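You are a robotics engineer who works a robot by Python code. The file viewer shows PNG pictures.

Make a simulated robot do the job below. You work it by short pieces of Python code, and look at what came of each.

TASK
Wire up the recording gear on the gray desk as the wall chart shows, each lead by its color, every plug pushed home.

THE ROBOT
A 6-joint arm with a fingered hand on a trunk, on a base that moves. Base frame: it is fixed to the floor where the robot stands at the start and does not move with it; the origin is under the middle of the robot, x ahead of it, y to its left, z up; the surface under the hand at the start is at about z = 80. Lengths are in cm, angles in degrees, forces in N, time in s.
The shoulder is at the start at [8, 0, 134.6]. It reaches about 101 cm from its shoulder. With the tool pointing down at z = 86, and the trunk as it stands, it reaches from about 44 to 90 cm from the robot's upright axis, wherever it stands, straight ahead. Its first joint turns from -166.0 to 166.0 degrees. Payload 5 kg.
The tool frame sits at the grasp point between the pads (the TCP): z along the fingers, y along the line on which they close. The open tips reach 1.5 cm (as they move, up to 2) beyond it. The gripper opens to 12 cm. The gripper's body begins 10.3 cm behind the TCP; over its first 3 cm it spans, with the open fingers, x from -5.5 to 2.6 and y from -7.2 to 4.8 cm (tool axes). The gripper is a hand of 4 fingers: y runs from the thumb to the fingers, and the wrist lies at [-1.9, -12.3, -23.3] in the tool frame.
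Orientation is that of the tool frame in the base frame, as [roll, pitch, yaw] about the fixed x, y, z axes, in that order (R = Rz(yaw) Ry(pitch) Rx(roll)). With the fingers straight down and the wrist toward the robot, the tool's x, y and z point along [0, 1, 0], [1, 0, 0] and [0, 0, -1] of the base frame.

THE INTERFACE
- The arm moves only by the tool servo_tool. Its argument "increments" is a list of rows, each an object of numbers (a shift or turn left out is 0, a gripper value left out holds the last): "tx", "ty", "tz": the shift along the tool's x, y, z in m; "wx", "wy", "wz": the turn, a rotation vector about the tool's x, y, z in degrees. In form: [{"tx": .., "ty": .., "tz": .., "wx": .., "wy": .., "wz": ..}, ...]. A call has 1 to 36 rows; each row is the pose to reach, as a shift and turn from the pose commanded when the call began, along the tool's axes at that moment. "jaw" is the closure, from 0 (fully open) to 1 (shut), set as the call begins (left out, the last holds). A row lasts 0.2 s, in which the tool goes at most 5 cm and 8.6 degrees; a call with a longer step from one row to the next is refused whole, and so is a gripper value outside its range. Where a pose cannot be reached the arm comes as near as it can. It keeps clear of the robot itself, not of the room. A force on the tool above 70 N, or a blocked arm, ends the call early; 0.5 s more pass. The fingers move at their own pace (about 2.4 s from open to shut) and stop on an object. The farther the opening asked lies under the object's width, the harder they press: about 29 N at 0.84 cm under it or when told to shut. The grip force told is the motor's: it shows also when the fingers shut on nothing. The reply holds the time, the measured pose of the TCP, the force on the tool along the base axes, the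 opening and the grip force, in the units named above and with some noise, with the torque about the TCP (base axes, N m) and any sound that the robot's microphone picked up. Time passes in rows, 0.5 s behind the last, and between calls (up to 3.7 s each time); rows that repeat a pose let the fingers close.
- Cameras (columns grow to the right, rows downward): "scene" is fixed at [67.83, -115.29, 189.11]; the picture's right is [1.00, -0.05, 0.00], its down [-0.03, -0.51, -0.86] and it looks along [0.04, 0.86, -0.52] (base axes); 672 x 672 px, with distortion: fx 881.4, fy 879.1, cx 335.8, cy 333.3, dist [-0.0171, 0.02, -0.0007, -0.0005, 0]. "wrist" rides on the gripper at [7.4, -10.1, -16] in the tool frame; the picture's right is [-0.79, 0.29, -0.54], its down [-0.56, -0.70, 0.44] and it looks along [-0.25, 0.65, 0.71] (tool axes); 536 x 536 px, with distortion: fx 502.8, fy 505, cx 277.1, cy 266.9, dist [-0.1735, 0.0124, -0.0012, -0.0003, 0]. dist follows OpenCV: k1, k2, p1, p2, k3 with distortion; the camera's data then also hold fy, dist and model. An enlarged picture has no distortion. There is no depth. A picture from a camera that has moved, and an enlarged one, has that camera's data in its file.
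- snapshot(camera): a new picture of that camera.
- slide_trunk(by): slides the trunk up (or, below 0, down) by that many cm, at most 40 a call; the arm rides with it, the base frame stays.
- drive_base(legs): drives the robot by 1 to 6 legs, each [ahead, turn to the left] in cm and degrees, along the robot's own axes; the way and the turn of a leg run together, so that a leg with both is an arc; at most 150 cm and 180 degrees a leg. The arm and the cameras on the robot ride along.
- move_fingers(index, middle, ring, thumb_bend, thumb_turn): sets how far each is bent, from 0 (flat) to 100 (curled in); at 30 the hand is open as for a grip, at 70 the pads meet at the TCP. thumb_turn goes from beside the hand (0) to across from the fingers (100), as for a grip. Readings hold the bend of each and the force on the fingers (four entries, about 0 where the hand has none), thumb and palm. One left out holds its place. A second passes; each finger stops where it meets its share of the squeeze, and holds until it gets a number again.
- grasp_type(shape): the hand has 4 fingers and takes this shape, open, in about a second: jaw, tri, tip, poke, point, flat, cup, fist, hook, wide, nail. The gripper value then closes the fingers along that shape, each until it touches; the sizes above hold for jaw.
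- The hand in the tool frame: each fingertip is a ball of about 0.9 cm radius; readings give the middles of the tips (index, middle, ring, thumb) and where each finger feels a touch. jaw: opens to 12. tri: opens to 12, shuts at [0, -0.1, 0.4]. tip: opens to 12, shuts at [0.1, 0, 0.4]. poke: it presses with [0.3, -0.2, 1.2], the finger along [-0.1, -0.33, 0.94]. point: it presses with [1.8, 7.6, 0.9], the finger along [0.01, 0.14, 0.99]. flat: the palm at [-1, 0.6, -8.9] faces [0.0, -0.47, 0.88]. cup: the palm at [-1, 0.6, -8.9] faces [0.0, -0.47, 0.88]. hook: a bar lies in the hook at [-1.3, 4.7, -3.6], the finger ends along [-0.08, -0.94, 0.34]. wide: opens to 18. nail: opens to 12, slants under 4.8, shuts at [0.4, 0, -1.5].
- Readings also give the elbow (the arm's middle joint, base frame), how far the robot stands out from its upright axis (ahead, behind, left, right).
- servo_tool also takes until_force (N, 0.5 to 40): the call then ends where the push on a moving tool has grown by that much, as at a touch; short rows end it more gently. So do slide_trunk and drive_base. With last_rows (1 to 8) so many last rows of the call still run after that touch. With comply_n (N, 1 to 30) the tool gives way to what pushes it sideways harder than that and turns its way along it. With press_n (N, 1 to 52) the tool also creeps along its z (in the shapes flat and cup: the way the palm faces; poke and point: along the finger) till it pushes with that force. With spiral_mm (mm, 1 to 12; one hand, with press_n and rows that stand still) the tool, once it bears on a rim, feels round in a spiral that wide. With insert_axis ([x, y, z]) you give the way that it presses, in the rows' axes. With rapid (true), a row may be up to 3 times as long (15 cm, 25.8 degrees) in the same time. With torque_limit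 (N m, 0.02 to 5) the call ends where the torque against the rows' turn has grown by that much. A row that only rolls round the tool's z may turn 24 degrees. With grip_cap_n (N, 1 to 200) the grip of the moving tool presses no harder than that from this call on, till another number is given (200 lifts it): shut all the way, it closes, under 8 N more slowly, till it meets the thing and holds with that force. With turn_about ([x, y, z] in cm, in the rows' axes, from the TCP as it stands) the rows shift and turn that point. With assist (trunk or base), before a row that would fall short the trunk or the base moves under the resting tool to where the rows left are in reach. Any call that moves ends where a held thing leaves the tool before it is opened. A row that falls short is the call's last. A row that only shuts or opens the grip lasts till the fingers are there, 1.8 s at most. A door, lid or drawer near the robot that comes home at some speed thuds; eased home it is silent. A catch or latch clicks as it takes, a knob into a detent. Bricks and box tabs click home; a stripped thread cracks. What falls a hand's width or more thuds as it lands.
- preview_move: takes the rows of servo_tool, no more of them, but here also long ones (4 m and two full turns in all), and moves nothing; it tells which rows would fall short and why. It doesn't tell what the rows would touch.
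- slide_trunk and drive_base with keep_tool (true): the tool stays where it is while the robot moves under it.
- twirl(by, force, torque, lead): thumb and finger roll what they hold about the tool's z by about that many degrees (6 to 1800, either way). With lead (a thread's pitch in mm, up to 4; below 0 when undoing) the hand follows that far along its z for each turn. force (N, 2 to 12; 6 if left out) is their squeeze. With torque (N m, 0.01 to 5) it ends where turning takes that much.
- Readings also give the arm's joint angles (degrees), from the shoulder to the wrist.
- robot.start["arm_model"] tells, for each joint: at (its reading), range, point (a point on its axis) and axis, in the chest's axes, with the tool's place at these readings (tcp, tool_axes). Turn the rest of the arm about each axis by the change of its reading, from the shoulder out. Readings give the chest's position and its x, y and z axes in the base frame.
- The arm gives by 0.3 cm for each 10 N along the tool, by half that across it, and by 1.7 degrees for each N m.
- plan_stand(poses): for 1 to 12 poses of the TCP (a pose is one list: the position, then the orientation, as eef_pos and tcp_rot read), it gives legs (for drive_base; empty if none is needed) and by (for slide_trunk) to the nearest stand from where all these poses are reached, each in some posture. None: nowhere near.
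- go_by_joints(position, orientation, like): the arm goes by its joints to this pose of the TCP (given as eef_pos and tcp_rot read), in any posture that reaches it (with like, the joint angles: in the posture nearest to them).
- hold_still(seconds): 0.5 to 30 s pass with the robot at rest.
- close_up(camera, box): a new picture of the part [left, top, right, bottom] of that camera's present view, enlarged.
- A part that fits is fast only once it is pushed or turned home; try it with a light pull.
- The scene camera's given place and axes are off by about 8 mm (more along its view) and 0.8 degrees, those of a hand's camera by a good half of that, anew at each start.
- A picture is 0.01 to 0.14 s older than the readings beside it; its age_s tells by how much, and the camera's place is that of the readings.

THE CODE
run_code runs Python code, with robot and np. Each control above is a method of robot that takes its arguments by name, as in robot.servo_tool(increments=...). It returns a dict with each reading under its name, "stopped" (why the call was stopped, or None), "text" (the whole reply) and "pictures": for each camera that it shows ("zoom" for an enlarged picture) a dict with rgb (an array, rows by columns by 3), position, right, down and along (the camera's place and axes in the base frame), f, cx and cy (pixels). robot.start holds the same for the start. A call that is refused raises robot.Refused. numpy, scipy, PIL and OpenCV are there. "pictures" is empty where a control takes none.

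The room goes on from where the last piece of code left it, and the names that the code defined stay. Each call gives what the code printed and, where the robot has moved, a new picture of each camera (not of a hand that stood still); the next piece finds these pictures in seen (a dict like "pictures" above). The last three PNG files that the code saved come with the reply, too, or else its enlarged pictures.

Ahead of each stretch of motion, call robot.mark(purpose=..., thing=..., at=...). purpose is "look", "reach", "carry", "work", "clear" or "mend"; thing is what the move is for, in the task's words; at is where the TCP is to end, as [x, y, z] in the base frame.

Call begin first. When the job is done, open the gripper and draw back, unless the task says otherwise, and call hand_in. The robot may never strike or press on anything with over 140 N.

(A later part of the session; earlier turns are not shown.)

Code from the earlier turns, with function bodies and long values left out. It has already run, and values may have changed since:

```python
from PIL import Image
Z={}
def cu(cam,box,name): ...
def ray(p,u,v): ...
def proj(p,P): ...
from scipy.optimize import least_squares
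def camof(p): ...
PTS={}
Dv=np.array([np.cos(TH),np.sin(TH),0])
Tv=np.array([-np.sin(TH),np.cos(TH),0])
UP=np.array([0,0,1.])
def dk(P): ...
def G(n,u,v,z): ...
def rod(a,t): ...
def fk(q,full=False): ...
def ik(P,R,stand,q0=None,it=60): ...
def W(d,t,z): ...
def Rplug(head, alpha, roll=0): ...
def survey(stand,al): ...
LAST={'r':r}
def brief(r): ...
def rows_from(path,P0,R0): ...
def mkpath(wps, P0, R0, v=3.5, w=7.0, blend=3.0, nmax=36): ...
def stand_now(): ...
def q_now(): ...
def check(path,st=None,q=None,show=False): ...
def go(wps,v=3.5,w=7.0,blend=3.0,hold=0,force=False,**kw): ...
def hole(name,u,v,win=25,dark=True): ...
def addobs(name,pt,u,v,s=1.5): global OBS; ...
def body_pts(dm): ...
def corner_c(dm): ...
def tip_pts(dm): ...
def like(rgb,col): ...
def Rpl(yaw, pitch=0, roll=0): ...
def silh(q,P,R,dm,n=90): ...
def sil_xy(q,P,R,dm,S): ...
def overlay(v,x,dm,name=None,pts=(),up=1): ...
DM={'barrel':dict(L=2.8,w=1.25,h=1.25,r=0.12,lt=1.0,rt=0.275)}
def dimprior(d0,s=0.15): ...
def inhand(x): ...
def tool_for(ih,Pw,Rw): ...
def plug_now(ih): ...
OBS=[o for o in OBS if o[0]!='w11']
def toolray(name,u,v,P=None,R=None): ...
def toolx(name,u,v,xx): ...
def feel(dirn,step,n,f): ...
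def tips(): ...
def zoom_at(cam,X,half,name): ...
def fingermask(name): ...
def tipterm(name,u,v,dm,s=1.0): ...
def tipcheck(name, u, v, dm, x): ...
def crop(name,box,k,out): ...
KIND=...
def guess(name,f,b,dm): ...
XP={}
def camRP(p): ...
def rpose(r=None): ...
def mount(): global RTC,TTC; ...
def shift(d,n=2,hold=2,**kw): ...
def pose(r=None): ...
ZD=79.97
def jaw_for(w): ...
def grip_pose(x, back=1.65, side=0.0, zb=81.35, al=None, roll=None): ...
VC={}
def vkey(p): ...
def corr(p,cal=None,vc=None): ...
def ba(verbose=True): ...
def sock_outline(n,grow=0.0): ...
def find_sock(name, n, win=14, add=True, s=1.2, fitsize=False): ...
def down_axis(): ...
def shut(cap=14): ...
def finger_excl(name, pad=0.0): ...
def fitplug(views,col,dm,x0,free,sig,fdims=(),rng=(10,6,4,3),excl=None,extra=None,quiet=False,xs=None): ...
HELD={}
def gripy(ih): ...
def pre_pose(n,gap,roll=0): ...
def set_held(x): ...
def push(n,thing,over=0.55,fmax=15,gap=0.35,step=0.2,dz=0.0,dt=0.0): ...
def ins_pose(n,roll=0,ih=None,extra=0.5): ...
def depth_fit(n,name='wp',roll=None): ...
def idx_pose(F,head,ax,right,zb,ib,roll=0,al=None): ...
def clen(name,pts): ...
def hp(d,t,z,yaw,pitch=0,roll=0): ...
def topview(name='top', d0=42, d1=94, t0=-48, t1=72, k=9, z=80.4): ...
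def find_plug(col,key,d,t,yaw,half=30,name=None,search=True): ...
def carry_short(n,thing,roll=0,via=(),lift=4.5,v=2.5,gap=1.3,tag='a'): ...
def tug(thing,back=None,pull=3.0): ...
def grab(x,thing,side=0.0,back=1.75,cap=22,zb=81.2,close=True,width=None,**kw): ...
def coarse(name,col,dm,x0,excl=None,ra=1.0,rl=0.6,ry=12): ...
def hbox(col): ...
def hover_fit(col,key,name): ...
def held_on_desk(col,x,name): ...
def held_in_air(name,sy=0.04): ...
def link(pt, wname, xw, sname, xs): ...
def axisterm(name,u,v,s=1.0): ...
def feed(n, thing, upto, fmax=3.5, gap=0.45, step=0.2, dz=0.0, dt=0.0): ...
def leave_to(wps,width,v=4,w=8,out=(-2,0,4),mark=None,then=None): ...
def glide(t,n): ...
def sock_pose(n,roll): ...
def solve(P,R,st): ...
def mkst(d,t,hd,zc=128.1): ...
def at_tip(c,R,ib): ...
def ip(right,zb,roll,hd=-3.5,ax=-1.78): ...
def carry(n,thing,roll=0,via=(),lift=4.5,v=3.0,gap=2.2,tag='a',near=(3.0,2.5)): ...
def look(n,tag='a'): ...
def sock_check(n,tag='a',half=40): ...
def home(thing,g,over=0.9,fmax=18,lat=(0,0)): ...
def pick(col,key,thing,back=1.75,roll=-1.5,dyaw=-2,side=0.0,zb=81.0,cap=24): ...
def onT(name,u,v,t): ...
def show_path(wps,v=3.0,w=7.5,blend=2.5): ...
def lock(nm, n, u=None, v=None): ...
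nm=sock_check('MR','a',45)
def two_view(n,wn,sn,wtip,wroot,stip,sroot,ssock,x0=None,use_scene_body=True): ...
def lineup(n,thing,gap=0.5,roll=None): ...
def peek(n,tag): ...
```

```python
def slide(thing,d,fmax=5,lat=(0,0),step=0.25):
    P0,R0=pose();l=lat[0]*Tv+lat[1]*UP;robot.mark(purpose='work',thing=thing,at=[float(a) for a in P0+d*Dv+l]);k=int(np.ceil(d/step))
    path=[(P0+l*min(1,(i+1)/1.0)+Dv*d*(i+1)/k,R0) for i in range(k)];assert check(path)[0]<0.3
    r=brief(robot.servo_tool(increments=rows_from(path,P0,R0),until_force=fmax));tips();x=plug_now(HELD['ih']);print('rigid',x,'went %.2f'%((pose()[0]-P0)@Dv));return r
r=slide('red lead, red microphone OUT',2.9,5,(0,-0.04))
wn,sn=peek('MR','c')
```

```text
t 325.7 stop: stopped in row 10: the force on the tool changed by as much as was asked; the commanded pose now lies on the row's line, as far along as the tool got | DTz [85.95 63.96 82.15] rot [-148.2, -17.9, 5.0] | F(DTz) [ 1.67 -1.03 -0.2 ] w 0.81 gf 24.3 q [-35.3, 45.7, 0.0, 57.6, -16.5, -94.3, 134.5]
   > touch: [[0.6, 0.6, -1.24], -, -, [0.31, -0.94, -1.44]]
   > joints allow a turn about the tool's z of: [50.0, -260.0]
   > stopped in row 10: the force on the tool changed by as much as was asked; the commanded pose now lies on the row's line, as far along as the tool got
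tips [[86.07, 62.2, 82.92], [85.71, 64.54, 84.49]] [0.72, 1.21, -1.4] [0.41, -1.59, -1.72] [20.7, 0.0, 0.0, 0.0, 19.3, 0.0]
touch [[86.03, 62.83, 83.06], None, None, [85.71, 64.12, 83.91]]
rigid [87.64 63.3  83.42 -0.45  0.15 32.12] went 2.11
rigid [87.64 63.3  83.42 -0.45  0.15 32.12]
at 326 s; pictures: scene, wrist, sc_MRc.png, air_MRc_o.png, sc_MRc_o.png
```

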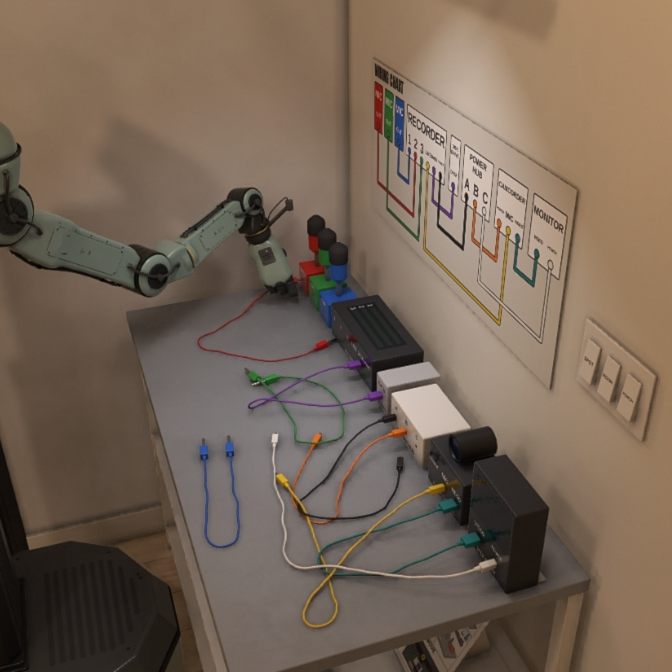

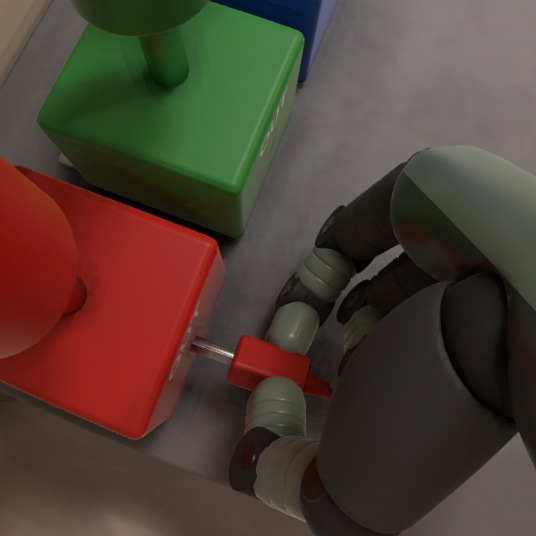

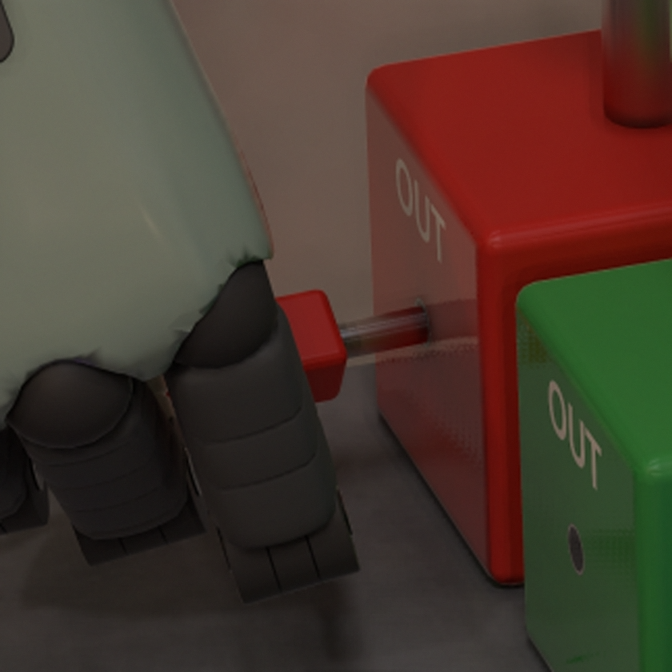

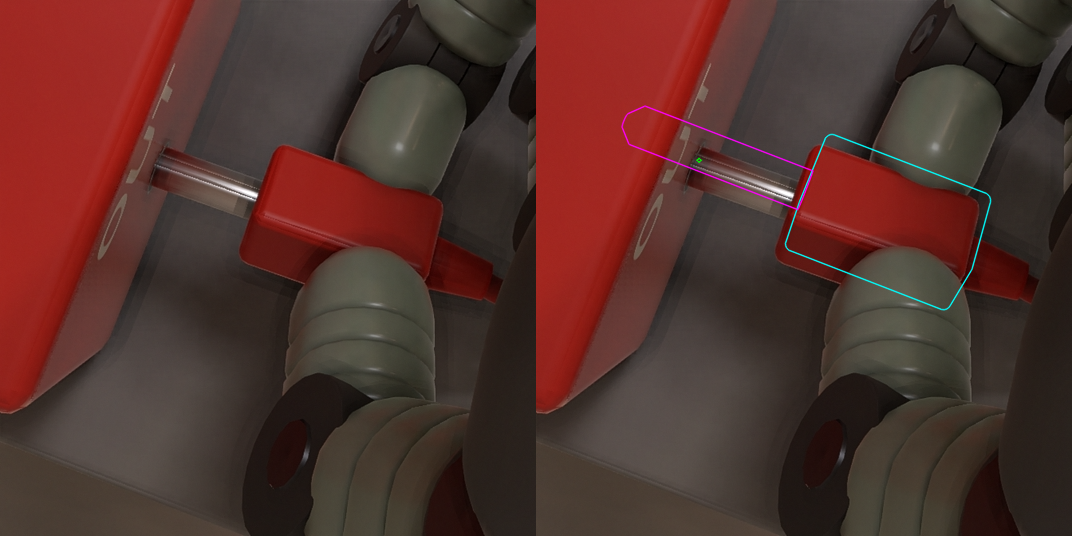

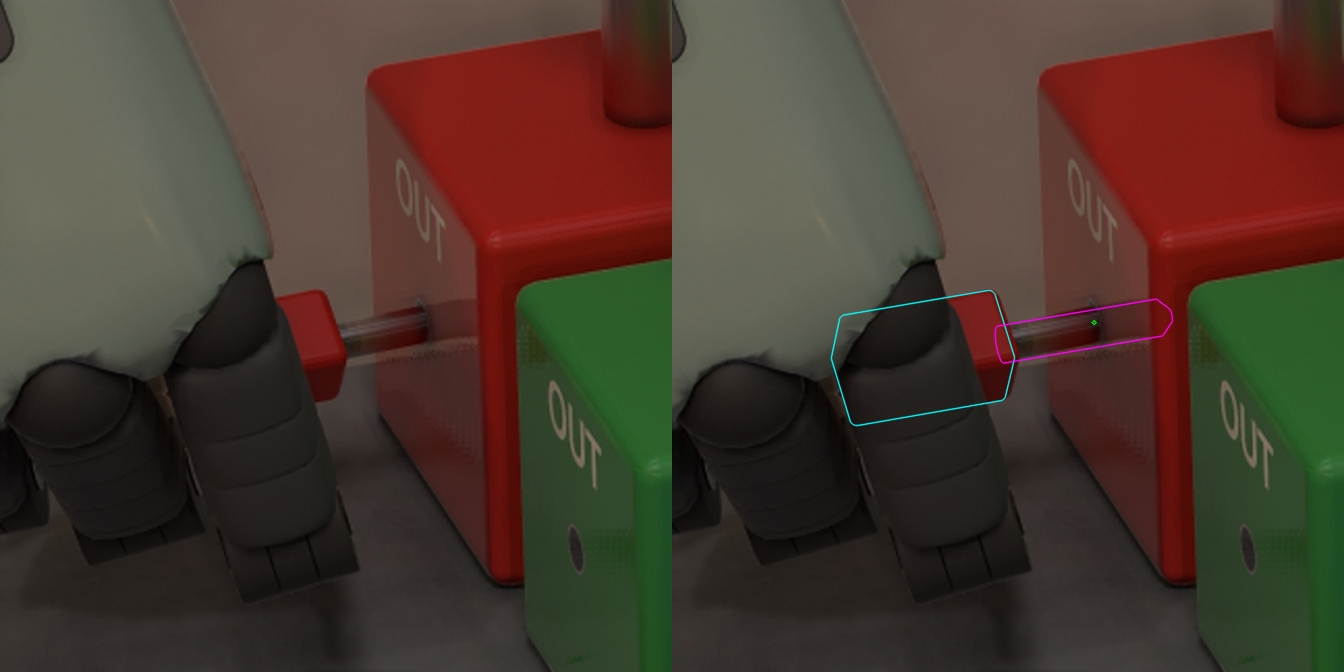

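```python
ok=home('red lead, red microphone OUT',1.55,over=1.0,fmax=16)
wn,sn=peek('MR','d')
```

```text
t 328.6 stop: None | DTz [87.83 64.12 82.26] rot [-148.3, -18.0, 5.2] | F(DTz) [-12.34  -2.12   0.5 ] w 0.84 gf 24.0 q [-34.4, 49.4, 0.0, 50.3, -16.3, -90.7, 134.6]
   > touch: [[0.17, 0.57, -1.17], -, -, [0.08, -0.95, -1.2]]
   > joints allow a turn about the tool's z of: [30.0, -220.0]
   > heard: snap
tips [[87.75, 62.23, 82.89], [87.47, 64.62, 84.45]] [0.49, 1.25, -1.43] [0.25, -1.6, -1.68] [23.4, 0.0, 0.0, 0.0, 21.1, 0.1]
touch [[87.56, 63.0, 82.92], None, None, [87.48, 64.32, 83.68]]
plug if rigid [89.54 63.33 83.45 -0.27  0.08 32.07]
rigid [89.54 63.33 83.45 -0.27  0.08 32.07]
at 329 s; pictures: scene, wrist, sc_MRd.png, air_MRd_o.png, sc_MRd_o.png
```

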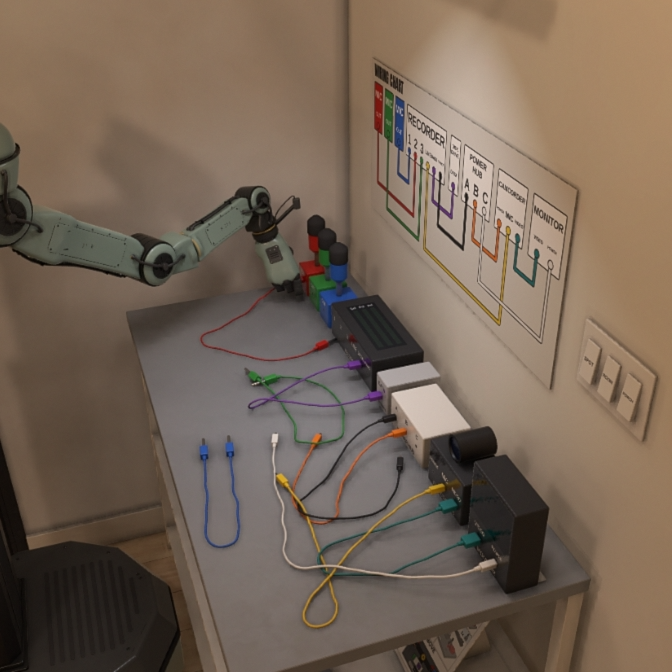

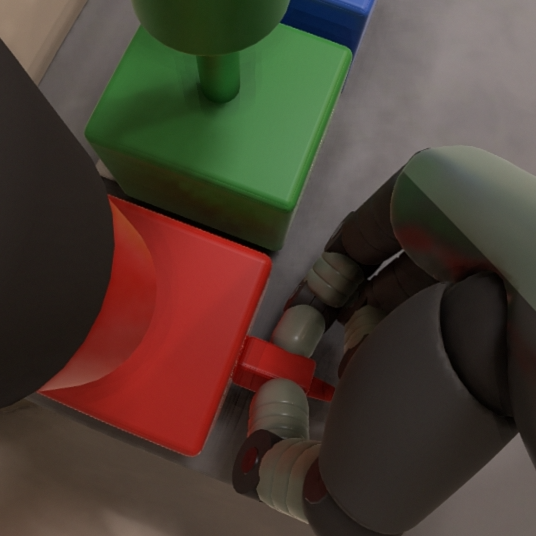

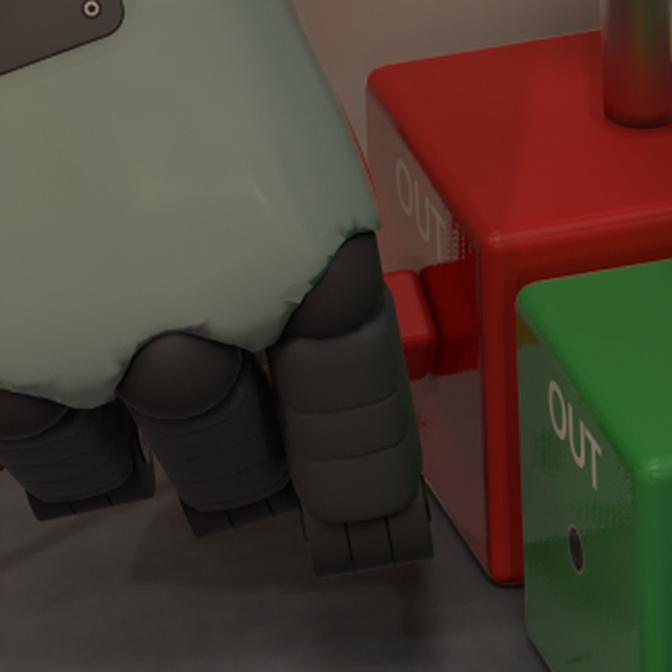

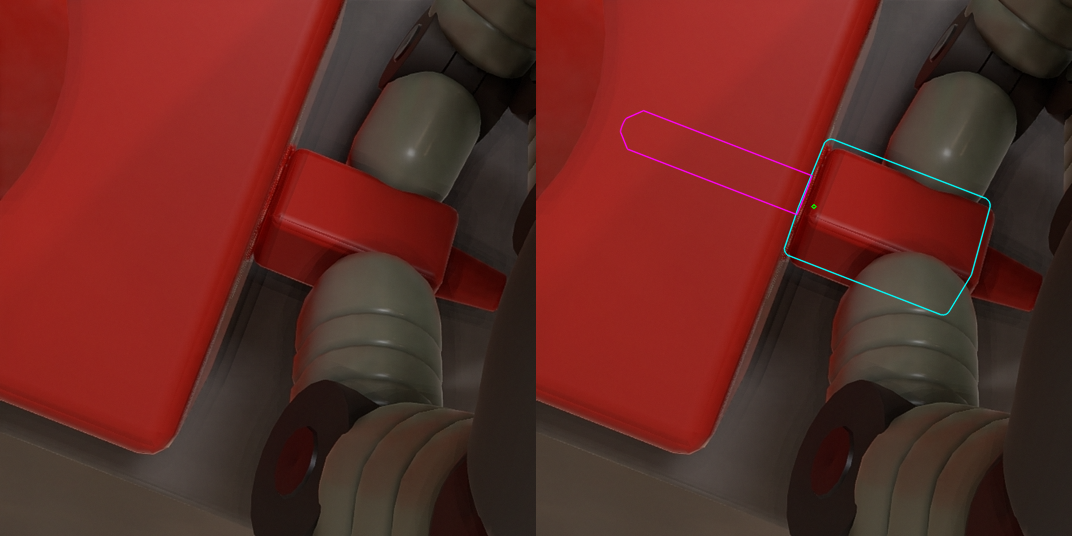

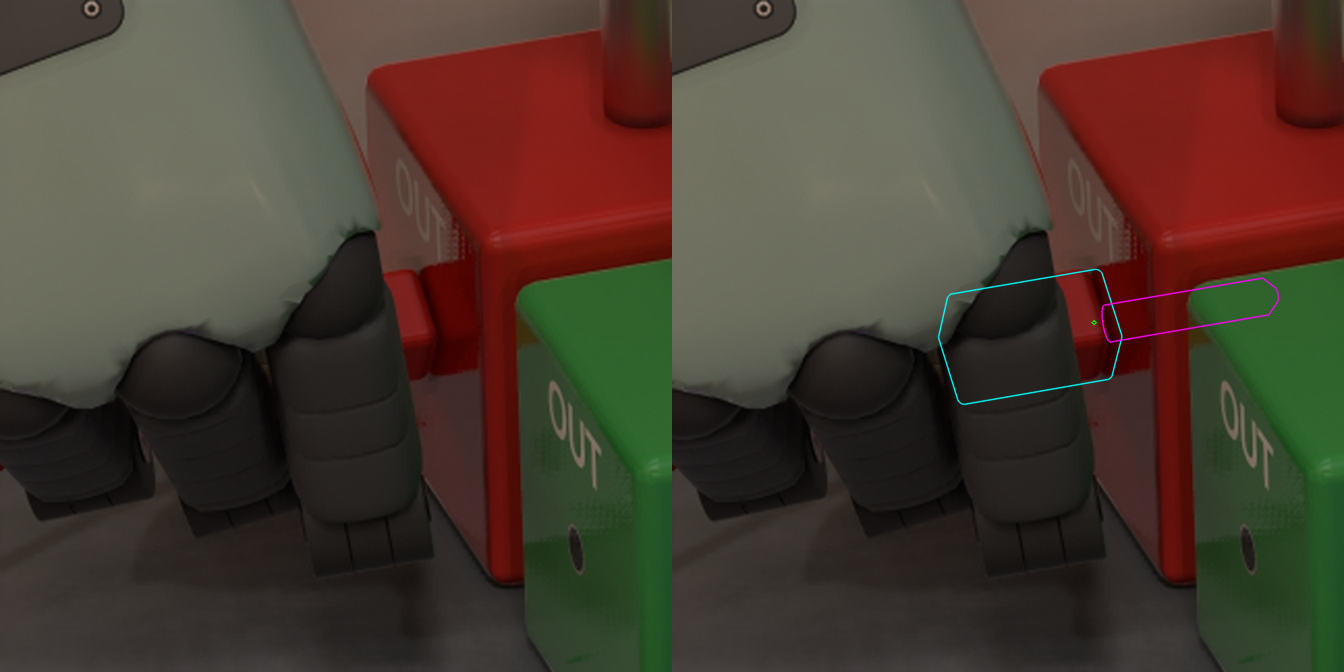

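```python
r=tug('red lead');tips();print(plug_now(HELD['ih']))
topview(k=13,d0=46,d1=92,t0=-25,t1=60)
zoom_at('scene',W(70,25,80.5),36,'s_b');zoom_at('scene',W(72,8,80.5),62,'s_a')
```

```text
t 329.8 stop: None | DTz [87.67 64.1  82.36] rot [-148.1, -18.1, 5.3] | F(DTz) [ 2.75 -0.93 -0.1 ] w 0.81 gf 24.4 q [-34.5, 48.6, 0.0, 52.2, -16.4, -91.5, 134.3]
   > mean force: [2.49, 0.05, -0.92]
   > touch: [[0.35, 0.61, -1.24], -, -, [0.15, -0.88, -1.44]]
   > joints allow a turn about the tool's z of: [40.0, -230.0]
tips [[87.64, 62.29, 83.02], [87.38, 64.67, 84.66]] [0.49, 1.25, -1.43] [0.31, -1.63, -1.74] [20.9, 0.1, 0.1, 0.0, 20.4, 0.1]
touch [[87.58, 62.96, 83.15], None, None, [87.34, 64.19, 83.99]]
[89.42 63.4  83.58 -0.21  0.21 32.17]
at 330 s; pictures: scene, wrist, top.png, s_b.png, s_a.png
```

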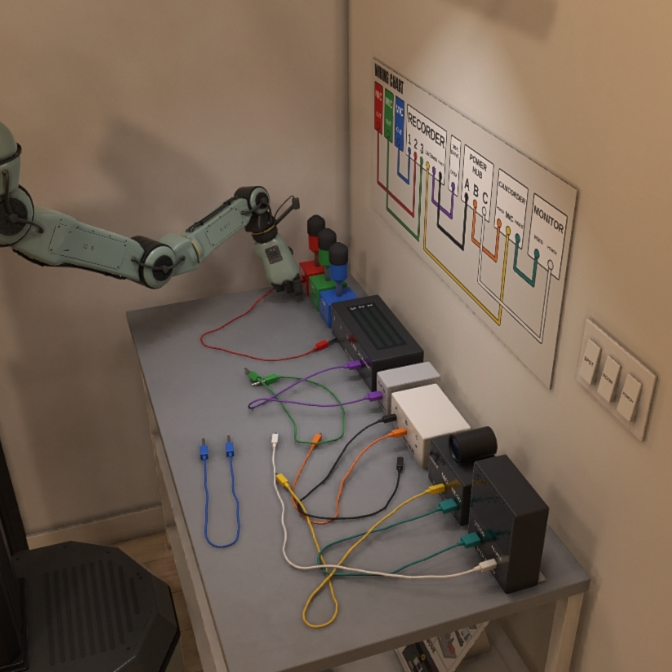

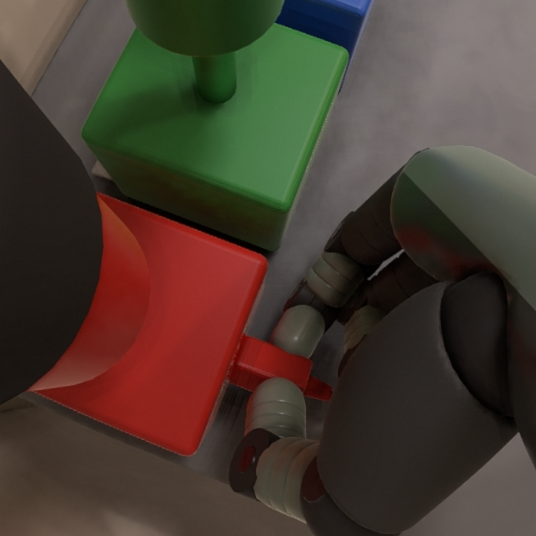

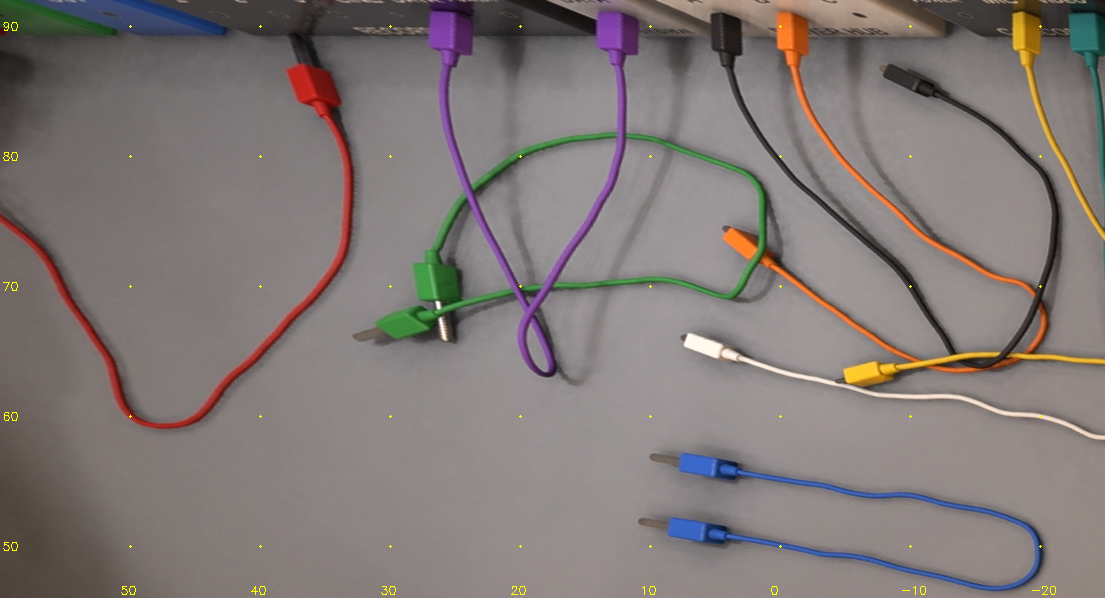

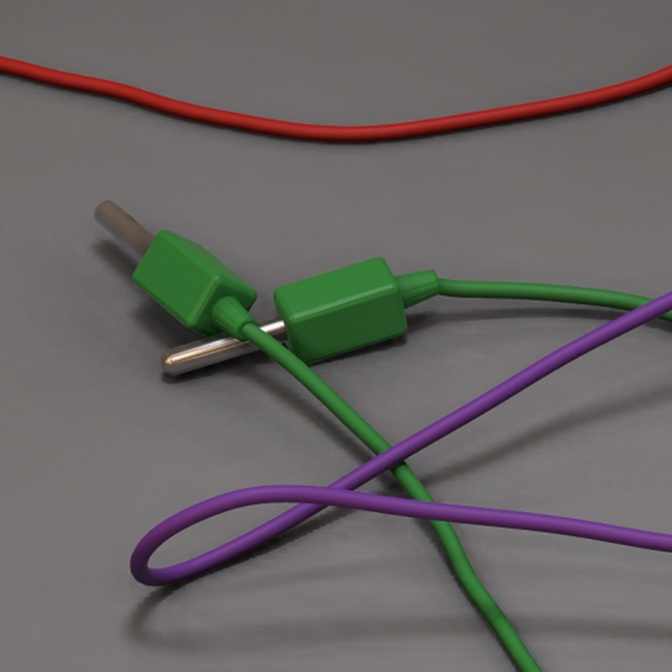

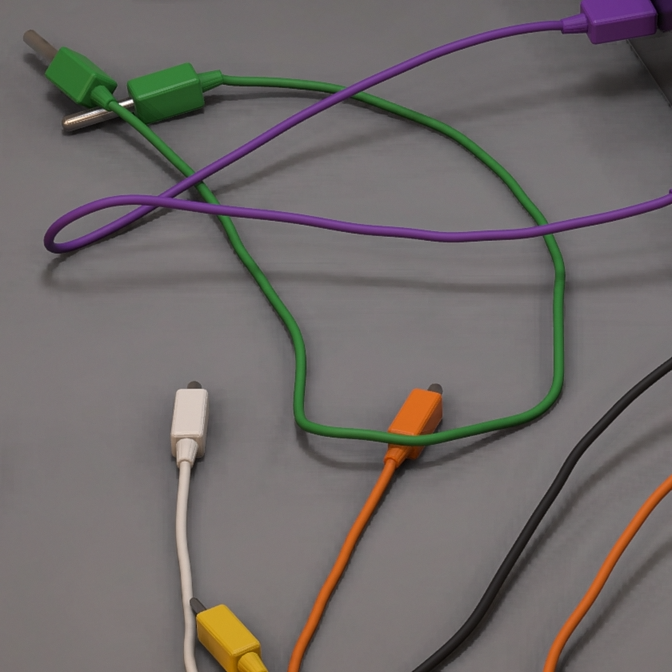

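```python
dm=DM['jack'];zoom_at('scene',W(69.5,26.5,80.7),24,'s_g2')
def rest(y,d):
    # front bottom edge on the desk
    return [((W(*y[:3])+Rpl(*y[3:])@[0,0,-d['h']/2])[2]-ZD)/0.02]
x0=np.array([69.0,26.0,80.68,186,-7,0]);x1=coarse('s_g2','green',dm,x0)
x,_=fitplug(['s_g2'],'green',dm,x1,[0,1,2,3,4,5],[.5,.5,.1,6,3,3],rng=(14,10,6,3),extra=rest);overlay('s_g2',x,dm);XP['g2']=x
xh=x.copy();xh[3]-=2
Ph,Rh=grip_pose(xh,1.9,0,83.3,al=16,roll=0)
P0,R0=pose()
wps=[(P0-2.5*Dv+[0,1.5,3.5],R0),(W(78,50,89),Rplug(45,20,14)),(W(73,36,88),Rplug(120,18,3)),(Ph+[0,0,1.5],Rh),(Ph,Rh)]
show_path(wps,v=4,w=8)
```

```text
fit [ 68.73  25.71  80.68 180.78  -6.25  -2.04] {} n [67] med 0.29 sd [0.02, 0.03, 0.02, 2.35, 1.73, 1.91]
[87.2 64.5 83.2] [-35.  48.  54. -16. -93. 134.] 0.01 wr [ 77.   64.6 107.6] cam [ 88.4  64.4 103.5] el [ 49.  45. 104.]
[84.5 63.2 86.3] [ -36.   43.   69.  -18. -101.  125.] 0.0 wr [ 74.   63.2 110.5] cam [ 85.3  64.1 106.6] el [ 47.  44. 101.]
[82.1 58.3 87.3] [ -33.   36.   85.  -20. -104.  104.] 0.0 wr [ 70.9  57.5 111.3] cam [ 81.8  61.  107.5] el [44. 41. 97.]
[79.6 53.3 88.3] [ -29.   29.   98.  -19. -106.   84.] 0.0 wr [ 68.   51.8 112. ] cam [ 77.9  57.5 108.1] el [42. 38. 95.]
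[77.7 49.  88.9] [ -24.   24.  107.  -15. -105.   65.] 0.0 wr [ 65.8  45.9 112.4] cam [ 74.1  53.8 108.4] el [40. 35. 93.]
[76.6 46.2 88.7] [ -18.   21.  112.   -5. -101.   48.] 0.0 wr [ 65.1  40.2 111.7] cam [ 71.1  49.9 107.9] el [39. 32. 91.]
[75.6 43.3 88.5] [-11.  19. 114.   6. -99.  30.] 0.0 wr [ 65.1  34.7 111.2] cam [ 68.5  45.6 107.4] el [38. 30. 91.]
[74.6 40.4 88.3] [  -4.   18.  114.   18. -100.   13.] 0.0 wr [ 65.8  29.5 110.7] cam [ 66.3  40.9 106.9] el [38. 28. 91.]
[73.6 37.6 88.1] [   2.   19.  111.   28. -103.   -4.] 0.0 wr [ 67.   24.8 110.3] cam [ 64.7  36.  106.3] el [39. 26. 91.]
[72.7 34.8 87.4] [   7.   22.  106.   37. -107.  -20.] 0.02 wr [ 69.1  20.7 109.5] cam [ 64.   30.8 105.4] el [40. 24. 92.]
[72.  32.1 86.1] [  10.   25.   98.   43. -113.  -36.] 0.02 wr [ 72.   17.4 108.1] cam [ 64.5  25.8 103.9] el [42. 23. 93.]
[71.4 29.3 84.9] [  12.   29.   89.   45. -115.  -53.] 2.2 wr [ 75.   14.9 106.8] cam [ 65.5  21.1 102.5] el [44. 22. 94.]
[70.7 26.6 83.6] [  13.   32.   81.   44. -115.  -69.] 5.92 wr [ 77.8  13.3 105.8] cam [ 67.   16.9 101.1] el [46. 21. 96.]
[70.5 25.8 81.7] [  13.   33.   77.   42. -115.  -77.] 6.1 wr [ 78.6  13.  103.9] cam [67.6 15.7 99.1] el [46. 21. 96.]
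[70.5 25.8 81.7] [  13.   33.   77.   42. -115.  -77.] 6.1 wr [ 78.6  13.  103.9] cam [67.6 15.7 99.1] el [46. 21. 96.]
27
at 330 s; pictures: s_g2.png, s_g2_o.png
```

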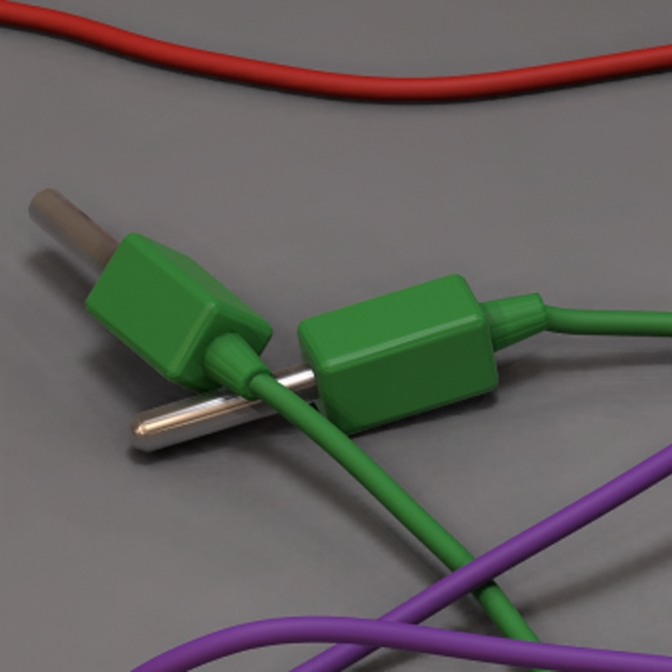

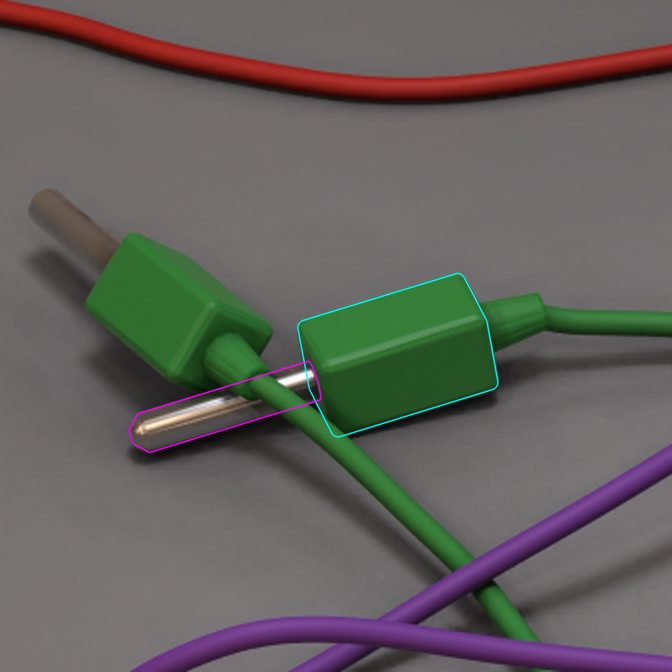

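```python
st=stand_now();print(dk(np.array([st[0],st[1],0])))
for al in(10,14):
  Pg,Rg=grip_pose(xh,1.9,0,81.1,al=al,roll=0);Pv,Rv=grip_pose(xh,1.9,0,84.0,al=al,roll=0)
  for dz in(0,4,7,10,13):
    s=(st[0],st[1],st[2],st[3]+dz)
    out=[]
    for P,R in[(Pg,Rg),(Pv,Rv)]:
        q,e,ps=ik(P,R,s,[13,33,77,42,-110,-77]);out.append((q.round(0).tolist(),round(e,1)))
    xs=np.array([90.0,54.9,83.43,0,0,0]);P,R=grip_pose(xs,1.75,0,83.8,al=al+6,roll=22);q,e,ps=solve(P,R,s)
    print(al,dz,out,'MG',q.round(0),round(e,1))
```

```text
[13.59 27.03  0.  ]
10 0 [([13.0, 29.0, 80.0, 40.0, -115.0, -81.0], np.float64(3.5)), ([13.0, 30.0, 84.0, 42.0, -115.0, -78.0], np.float64(5.4))] MG [-29.  47.  55. -20. -98. 123.] 0.0
10 4 [([13.0, 28.0, 75.0, 38.0, -115.0, -86.0], np.float64(0.7)), ([13.0, 29.0, 79.0, 40.0, -115.0, -83.0], np.float64(2.7))] MG [-29.  47.  50. -20. -92. 125.] 0.0
10 7 [([13.0, 28.0, 71.0, 37.0, -112.0, -89.0], np.float64(0.0)), ([13.0, 28.0, 75.0, 38.0, -115.0, -86.0], np.float64(0.6))] MG [-29.  47.  44. -20. -87. 127.] 0.0
10 10 [([13.0, 28.0, 66.0, 36.0, -108.0, -92.0], np.float64(0.0)), ([13.0, 28.0, 71.0, 37.0, -112.0, -89.0], np.float64(0.0))] MG [-29.  48.  36. -20. -81. 129.] 0.0
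10 13 [([13.0, 28.0, 60.0, 35.0, -104.0, -96.0], np.float64(0.0)), ([13.0, 28.0, 66.0, 36.0, -108.0, -92.0], np.float64(0.0))] MG [-29.  52.  23. -21. -73. 132.] 0.0
14 0 [([13.0, 31.0, 76.0, 40.0, -115.0, -80.0], np.float64(4.2)), ([13.0, 32.0, 80.0, 42.0, -115.0, -77.0], np.float64(6.2))] MG [-30.  45.  59. -22. -97. 125.] 0.0
14 4 [([13.0, 30.0, 71.0, 38.0, -115.0, -85.0], np.float64(1.4)), ([13.0, 31.0, 75.0, 40.0, -115.0, -81.0], np.float64(3.5))] MG [-30.  44.  53. -22. -91. 127.] 0.0
14 7 [([13.0, 30.0, 66.0, 37.0, -114.0, -88.0], np.float64(0.0)), ([13.0, 30.0, 71.0, 38.0, -115.0, -85.0], np.float64(1.3))] MG [-30.  45.  48. -22. -87. 129.] 0.0
14 10 [([13.0, 30.0, 61.0, 35.0, -109.0, -91.0], np.float64(0.0)), ([13.0, 30.0, 66.0, 37.0, -113.0, -88.0], np.float64(0.0))] MG [-30.  45.  41. -22. -81. 132.] 0.0
14 13 [([13.0, 31.0, 54.0, 34.0, -105.0, -95.0], np.float64(0.0)), ([13.0, 30.0, 61.0, 35.0, -109.0, -91.0], np.float64(0.0))] MG [-30.  48.  31. -23. -74. 135.] 0.0
at 330 s; pictures: none, as the robot has not moved
```

```python
Ph,Rh=grip_pose(xh,1.9,0,83.4,al=14,roll=0)
r=leave_to([(W(80,55,87),Rplug(25,20,20))],2.5,out=(-2.5,0,3.5),mark='green lead')
robot.mark(purpose='reach',thing='green lead',at=[float(a) for a in Ph])
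r=brief(robot.slide_trunk(by=10.5,keep_tool=True));print(r['chest position'])
wps=[(W(73,36,86.5),Rplug(115,16,3)),(Ph+[0,0,1.2],Rh),(Ph,Rh)]
show_path(wps,v=4,w=8)
```

```text
t 331.3 stop: None | DTz [87.48 64.08 82.25] rot [-148.1, -18.0, 5.2] | F(DTz) [-0.38 -0.93 -0.1 ] w 2.63 gf 0.0 q [-34.5, 48.4, 0.0, 52.5, -16.4, -91.6, 134.3]
   > mean force: [1.04, 0.22, -0.21]
   > joints allow a turn about the tool's z of: [40.0, -230.0]
t 333.2 stop: None | DTz [79.88 54.9  87.06] rot [-159.0, -18.5, 34.9] | F(DTz) [-0.69  0.83  0.7 ] w 2.56 gf 0.1 q [-30.9, 31.9, 0.0, 91.7, -20.4, -107.5, 95.7]
   > joints allow a turn about the tool's z of: [10.0, -220.0]
t 335.3 stop: None | DTz [79.99 54.84 86.89] rot [-159.0, -18.6, 34.8] | F(DTz) [ 0.15 -0.88 -0.2 ] w 2.56 gf 0.0 q [-30.9, 27.0, 0.0, 81.6, -19.5, -93.5, 101.0]
[5.1, 29.76, 138.63]
[79.8 54.4 86.9] [-30.  26.  83. -19. -93.  98.] 0.01 wr [ 69.  54. 111.] cam [ 79.5  58.3 106.8] el [ 40.  37. 104.]
[78.7 51.6 86.8] [-27.  20.  91. -16. -88.  82.] 0.01 wr [ 67.3  49.1 110.5] cam [ 76.6  55.7 106.6] el [ 38.  35. 102.]
[77.5 48.3 86.8] [-21.  16.  97.  -9. -84.  62.] 0.0 wr [ 66.   43.5 110. ] cam [ 73.3  52.2 106.3] el [ 35.  32. 100.]
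[76.4 45.1 86.7] [-15.  12. 101.   0. -80.  41.] 0.0 wr [ 65.3  37.9 109.6] cam [ 70.2  48.2 105.8] el [ 34.  30. 100.]
[75.2 41.9 86.6] [ -8.  11. 103.  11. -80.  19.] 0.0 wr [ 65.2  32.5 109.2] cam [ 67.5  43.7 105.3] el [33. 28. 99.]
[74.  38.6 86.6] [ -2.  11. 102.  21. -83.  -2.] 0.0 wr [ 65.7  27.5 109. ] cam [ 65.1  38.8 104.8] el [33. 27. 99.]
[72.9 35.5 86.3] [  4.  12.  99.  29. -88. -22.] 0.0 wr [ 66.9  23.  108.8] cam [ 63.5  33.6 104.2] el [ 34.  26. 100.]
[72.3 33.  85.5] [  8.  16.  92.  36. -95. -40.] 0.0 wr [ 69.6  19.1 107.8] cam [ 63.5  28.4 103.2] el [ 37.  24. 101.]
[71.7 30.5 84.6] [  11.   21.   83.   40. -102.  -57.] 0.0 wr [ 72.6  16.2 106.8] cam [ 64.2  23.5 102.2] el [ 39.  23. 102.]
[71.1 27.9 83.7] [  12.   26.   74.   39. -109.  -73.] 0.02 wr [ 75.5  14.2 105.9] cam [ 65.5  19.1 101.2] el [ 42.  22. 104.]
[70.6 25.8 82.6] [  13.   30.   65.   36. -113.  -88.] 0.01 wr [ 77.8  13.4 104.8] cam [ 67.1  15.8 100. ] el [ 45.  21. 105.]
[70.6 25.8 81.8] [  13.   30.   64.   36. -112.  -89.] 0.01 wr [ 77.8  13.3 103.9] cam [67.  15.7 99.1] el [ 45.  21. 105.]
22
at 335 s; pictures: scene, wrist
```

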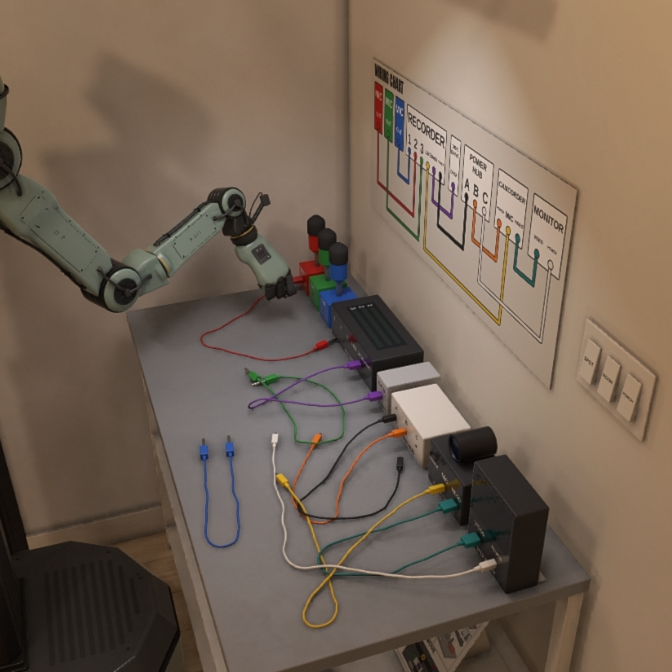

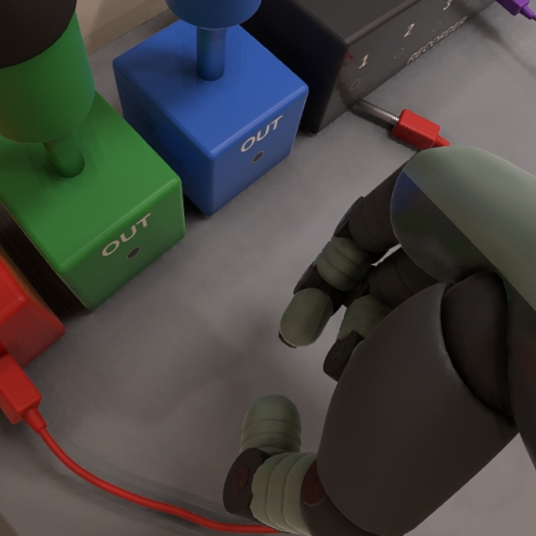

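```python
for n in('MG','MB'):
    zoom_at('wrist',PTS[n],45,'w_%s_v'%n);find_sock('w_%s_v'%n,n,win=28,add=True)
r=go(wps,v=4,w=8,blend=2.0,hold=1);tips()
x=XP['g2'];dm=DM['jack'];zoom_at('wrist',W(*x[:3]),105,'h_g2');ex=finger_excl('h_g2');zoom_at('scene',W(69.5,26.5,80.7),24,'s_g2b')
y,_=fitplug(['h_g2'],'green',dm,x,[0,1,2,3,4,5],[.3,.3,.1,2,1,1.5],rng=(14,10,6,3),excl=ex,extra=rest);overlay('h_g2',y,dm);print(y-x)
```

```text
w_MG_v MG score 0.33 shift 0.3 3.4 [275.9 273.1]
w_MB_v MB score 0.41 shift 3.2 1.3 [273.7 276.9]
t 340.1 stop: None | DTz [70.65 25.75 81.78] rot [-180.0, -13.7, -164.4] | F(DTz) [0.32 1.05 0.1 ] w 2.56 gf 0.0 q [12.9, 30.0, 0.0, 64.4, 36.2, -112.0, -89.2]
   > joints allow a turn about the tool's z of: [170.0, -10.0]
tips [[70.56, 27.88, 83.38], [70.69, 23.48, 83.53]] [0.42, 2.19, -1.55] [0.25, -2.2, -1.75] [0.1, 0.0, 0.1, 0.0, 0.1, 0.0]
fit [ 68.64  25.79  80.68 181.28  -6.4   -0.07] {} n [65] med 0.31 sd [0.01, 0.02, 0.02, 0.67, 0.77, 1.07]
[-0.1   0.08  0.    0.51 -0.15  1.97]
at 340 s; pictures: scene, wrist, h_g2.png, s_g2b.png, h_g2_o.png
```

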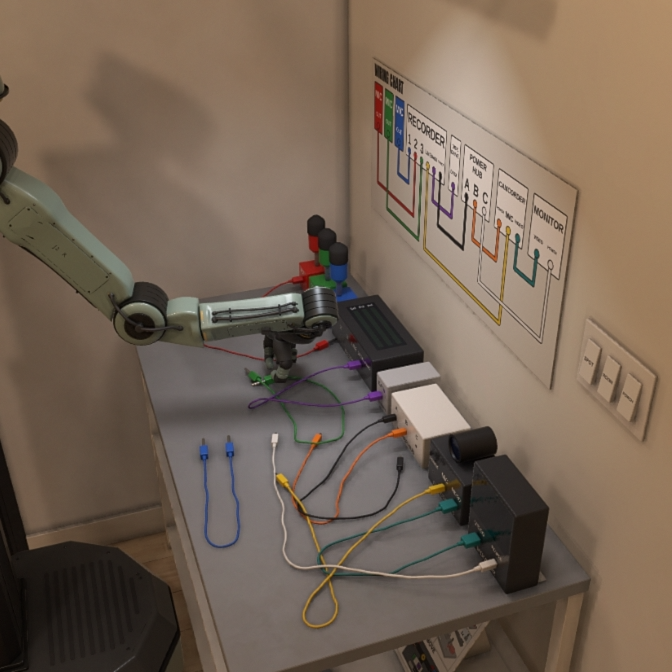

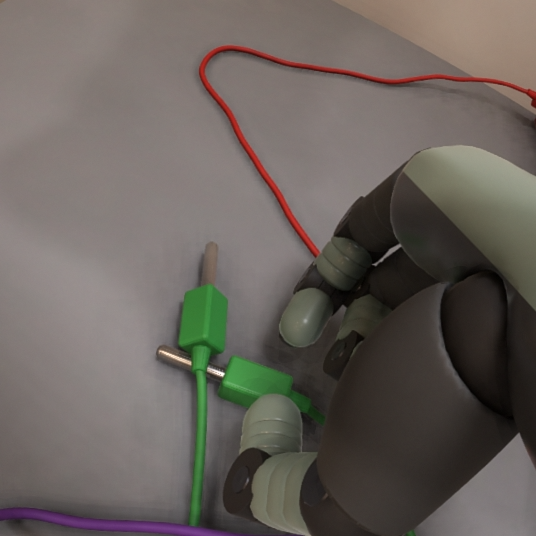

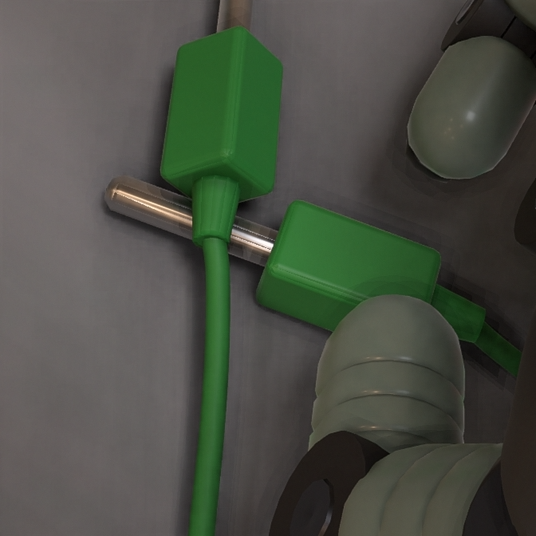

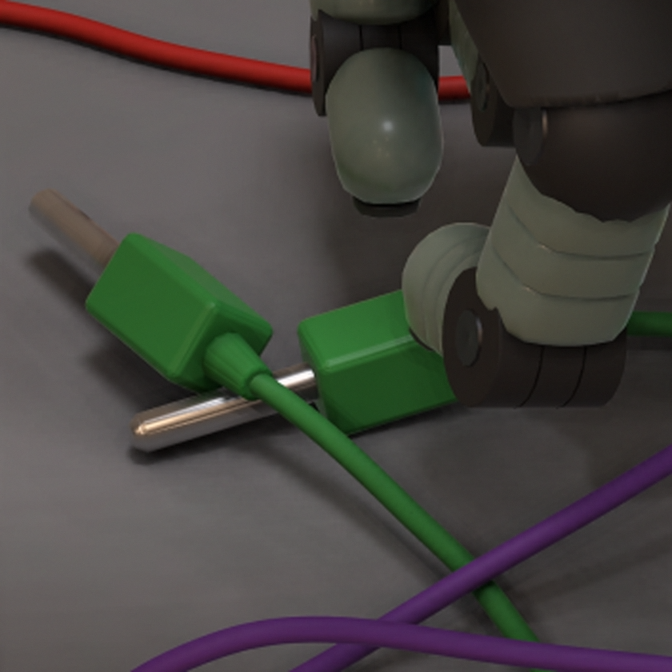

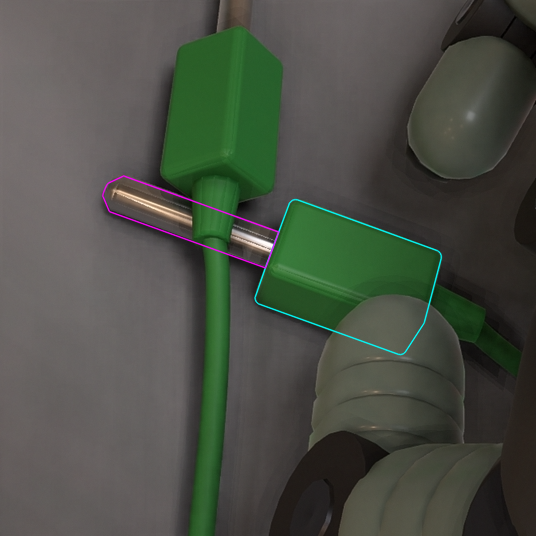

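```python
XP['g2']=y
def pick(col,key,thing,back=1.75,roll=-1.5,dyaw=-2,side=0.0,zb=81.0,cap=24,al=None,flat=True):
    x=XP[key];xh=x.copy();xh[3]+=dyaw
    c=W(*x[:3])+Rpl(x[3])@[-back,-side,0];xh[:3]=dk(c)
    grab(xh,thing,0,0,cap,zb,True,roll=roll,al=al)
    P,R=pose();c=P+R@(0.5*(np.array(LAST['r']['fingertips'][0])+np.array(LAST['r']['fingertips'][3])))
    x0=np.r_[dk(c+Rpl(x[3]+2)@[back,0,0]),x[3]+2,0,0]
    if flat:return held_on_desk(col,x0,'hd_'+key)
    dm=DM[KIND[col]];nm='hd_'+key;cu('wrist',hbox(col),nm);ex=finger_excl(nm);x0[2]=x[2];x0[4:]=x[4:]
    xg,_=fitplug([nm],col,dm,coarse(nm,col,dm,x0,ex),[0,1,2,3,4,5],[.5,.5,.05,5,2,2],rng=(10,6,4,3),excl=ex);overlay(nm,xg,dm)
    HELD.update(col=col,dm=dict(dm),ih=inhand(xg),pic=nm,ih0=inhand(xg));return xg
xg=pick('green','g2','green lead',back=1.9,roll=0.5,al=14,zb=81.1,cap=22,flat=False)
zoom_at('scene',W(69.5,26.5,80.7),30,'s_g2b')
```

```text
t 341.7 stop: None | DTz [70.68 26.07 79.67] rot [-179.6, -13.9, -164.0] | F(DTz) [0.44 0.08 0.4 ] w 2.56 gf 0.1 q [12.4, 30.4, 0.0, 60.3, 34.8, -108.9, -91.5]
   > joints allow a turn about the tool's z of: [180.0, -40.0]
tips [[70.54, 28.12, 81.22], [70.7, 23.73, 81.4]] [0.42, 2.19, -1.55] [0.25, -2.2, -1.75] [0.0, 0.0, 0.1, 0.0, 0.1, 0.1]
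t 344.3 stop: None | DTz [70.69 26.05 79.39] rot [-179.4, -13.8, -164.0] | F(DTz) [0.23 0.77 3.5 ] w 0.79 gf 22.4 q [12.4, 30.5, 0.0, 59.8, 34.8, -108.6, -91.9]
   > mean force: [0.09, -0.37, 3.83]
   > touch: [[0.31, 0.56, -1.03], -, -, [0.18, -1.0, -1.14]]
   > joints allow a turn about the tool's z of: [180.0, -30.0]
tips [[70.48, 27.13, 80.8], [70.62, 24.22, 81.12]] [0.49, 1.2, -1.38] [0.39, -1.72, -1.71] [19.6, 0.0, 0.0, 0.1, 20.1, 0.0]
touch [[70.56, 26.49, 80.42], None, None, [70.7, 24.93, 80.51]]
fit [ 68.62  25.83  80.69 174.    -5.71   1.72] {} n [32] med 0.51 sd [0.02, 0.03, 0.05, 1.33, 1.79, 1.56]
at 344 s; pictures: scene, wrist, hd_g2.png, hd_g2_o.png, s_g2b.png
```

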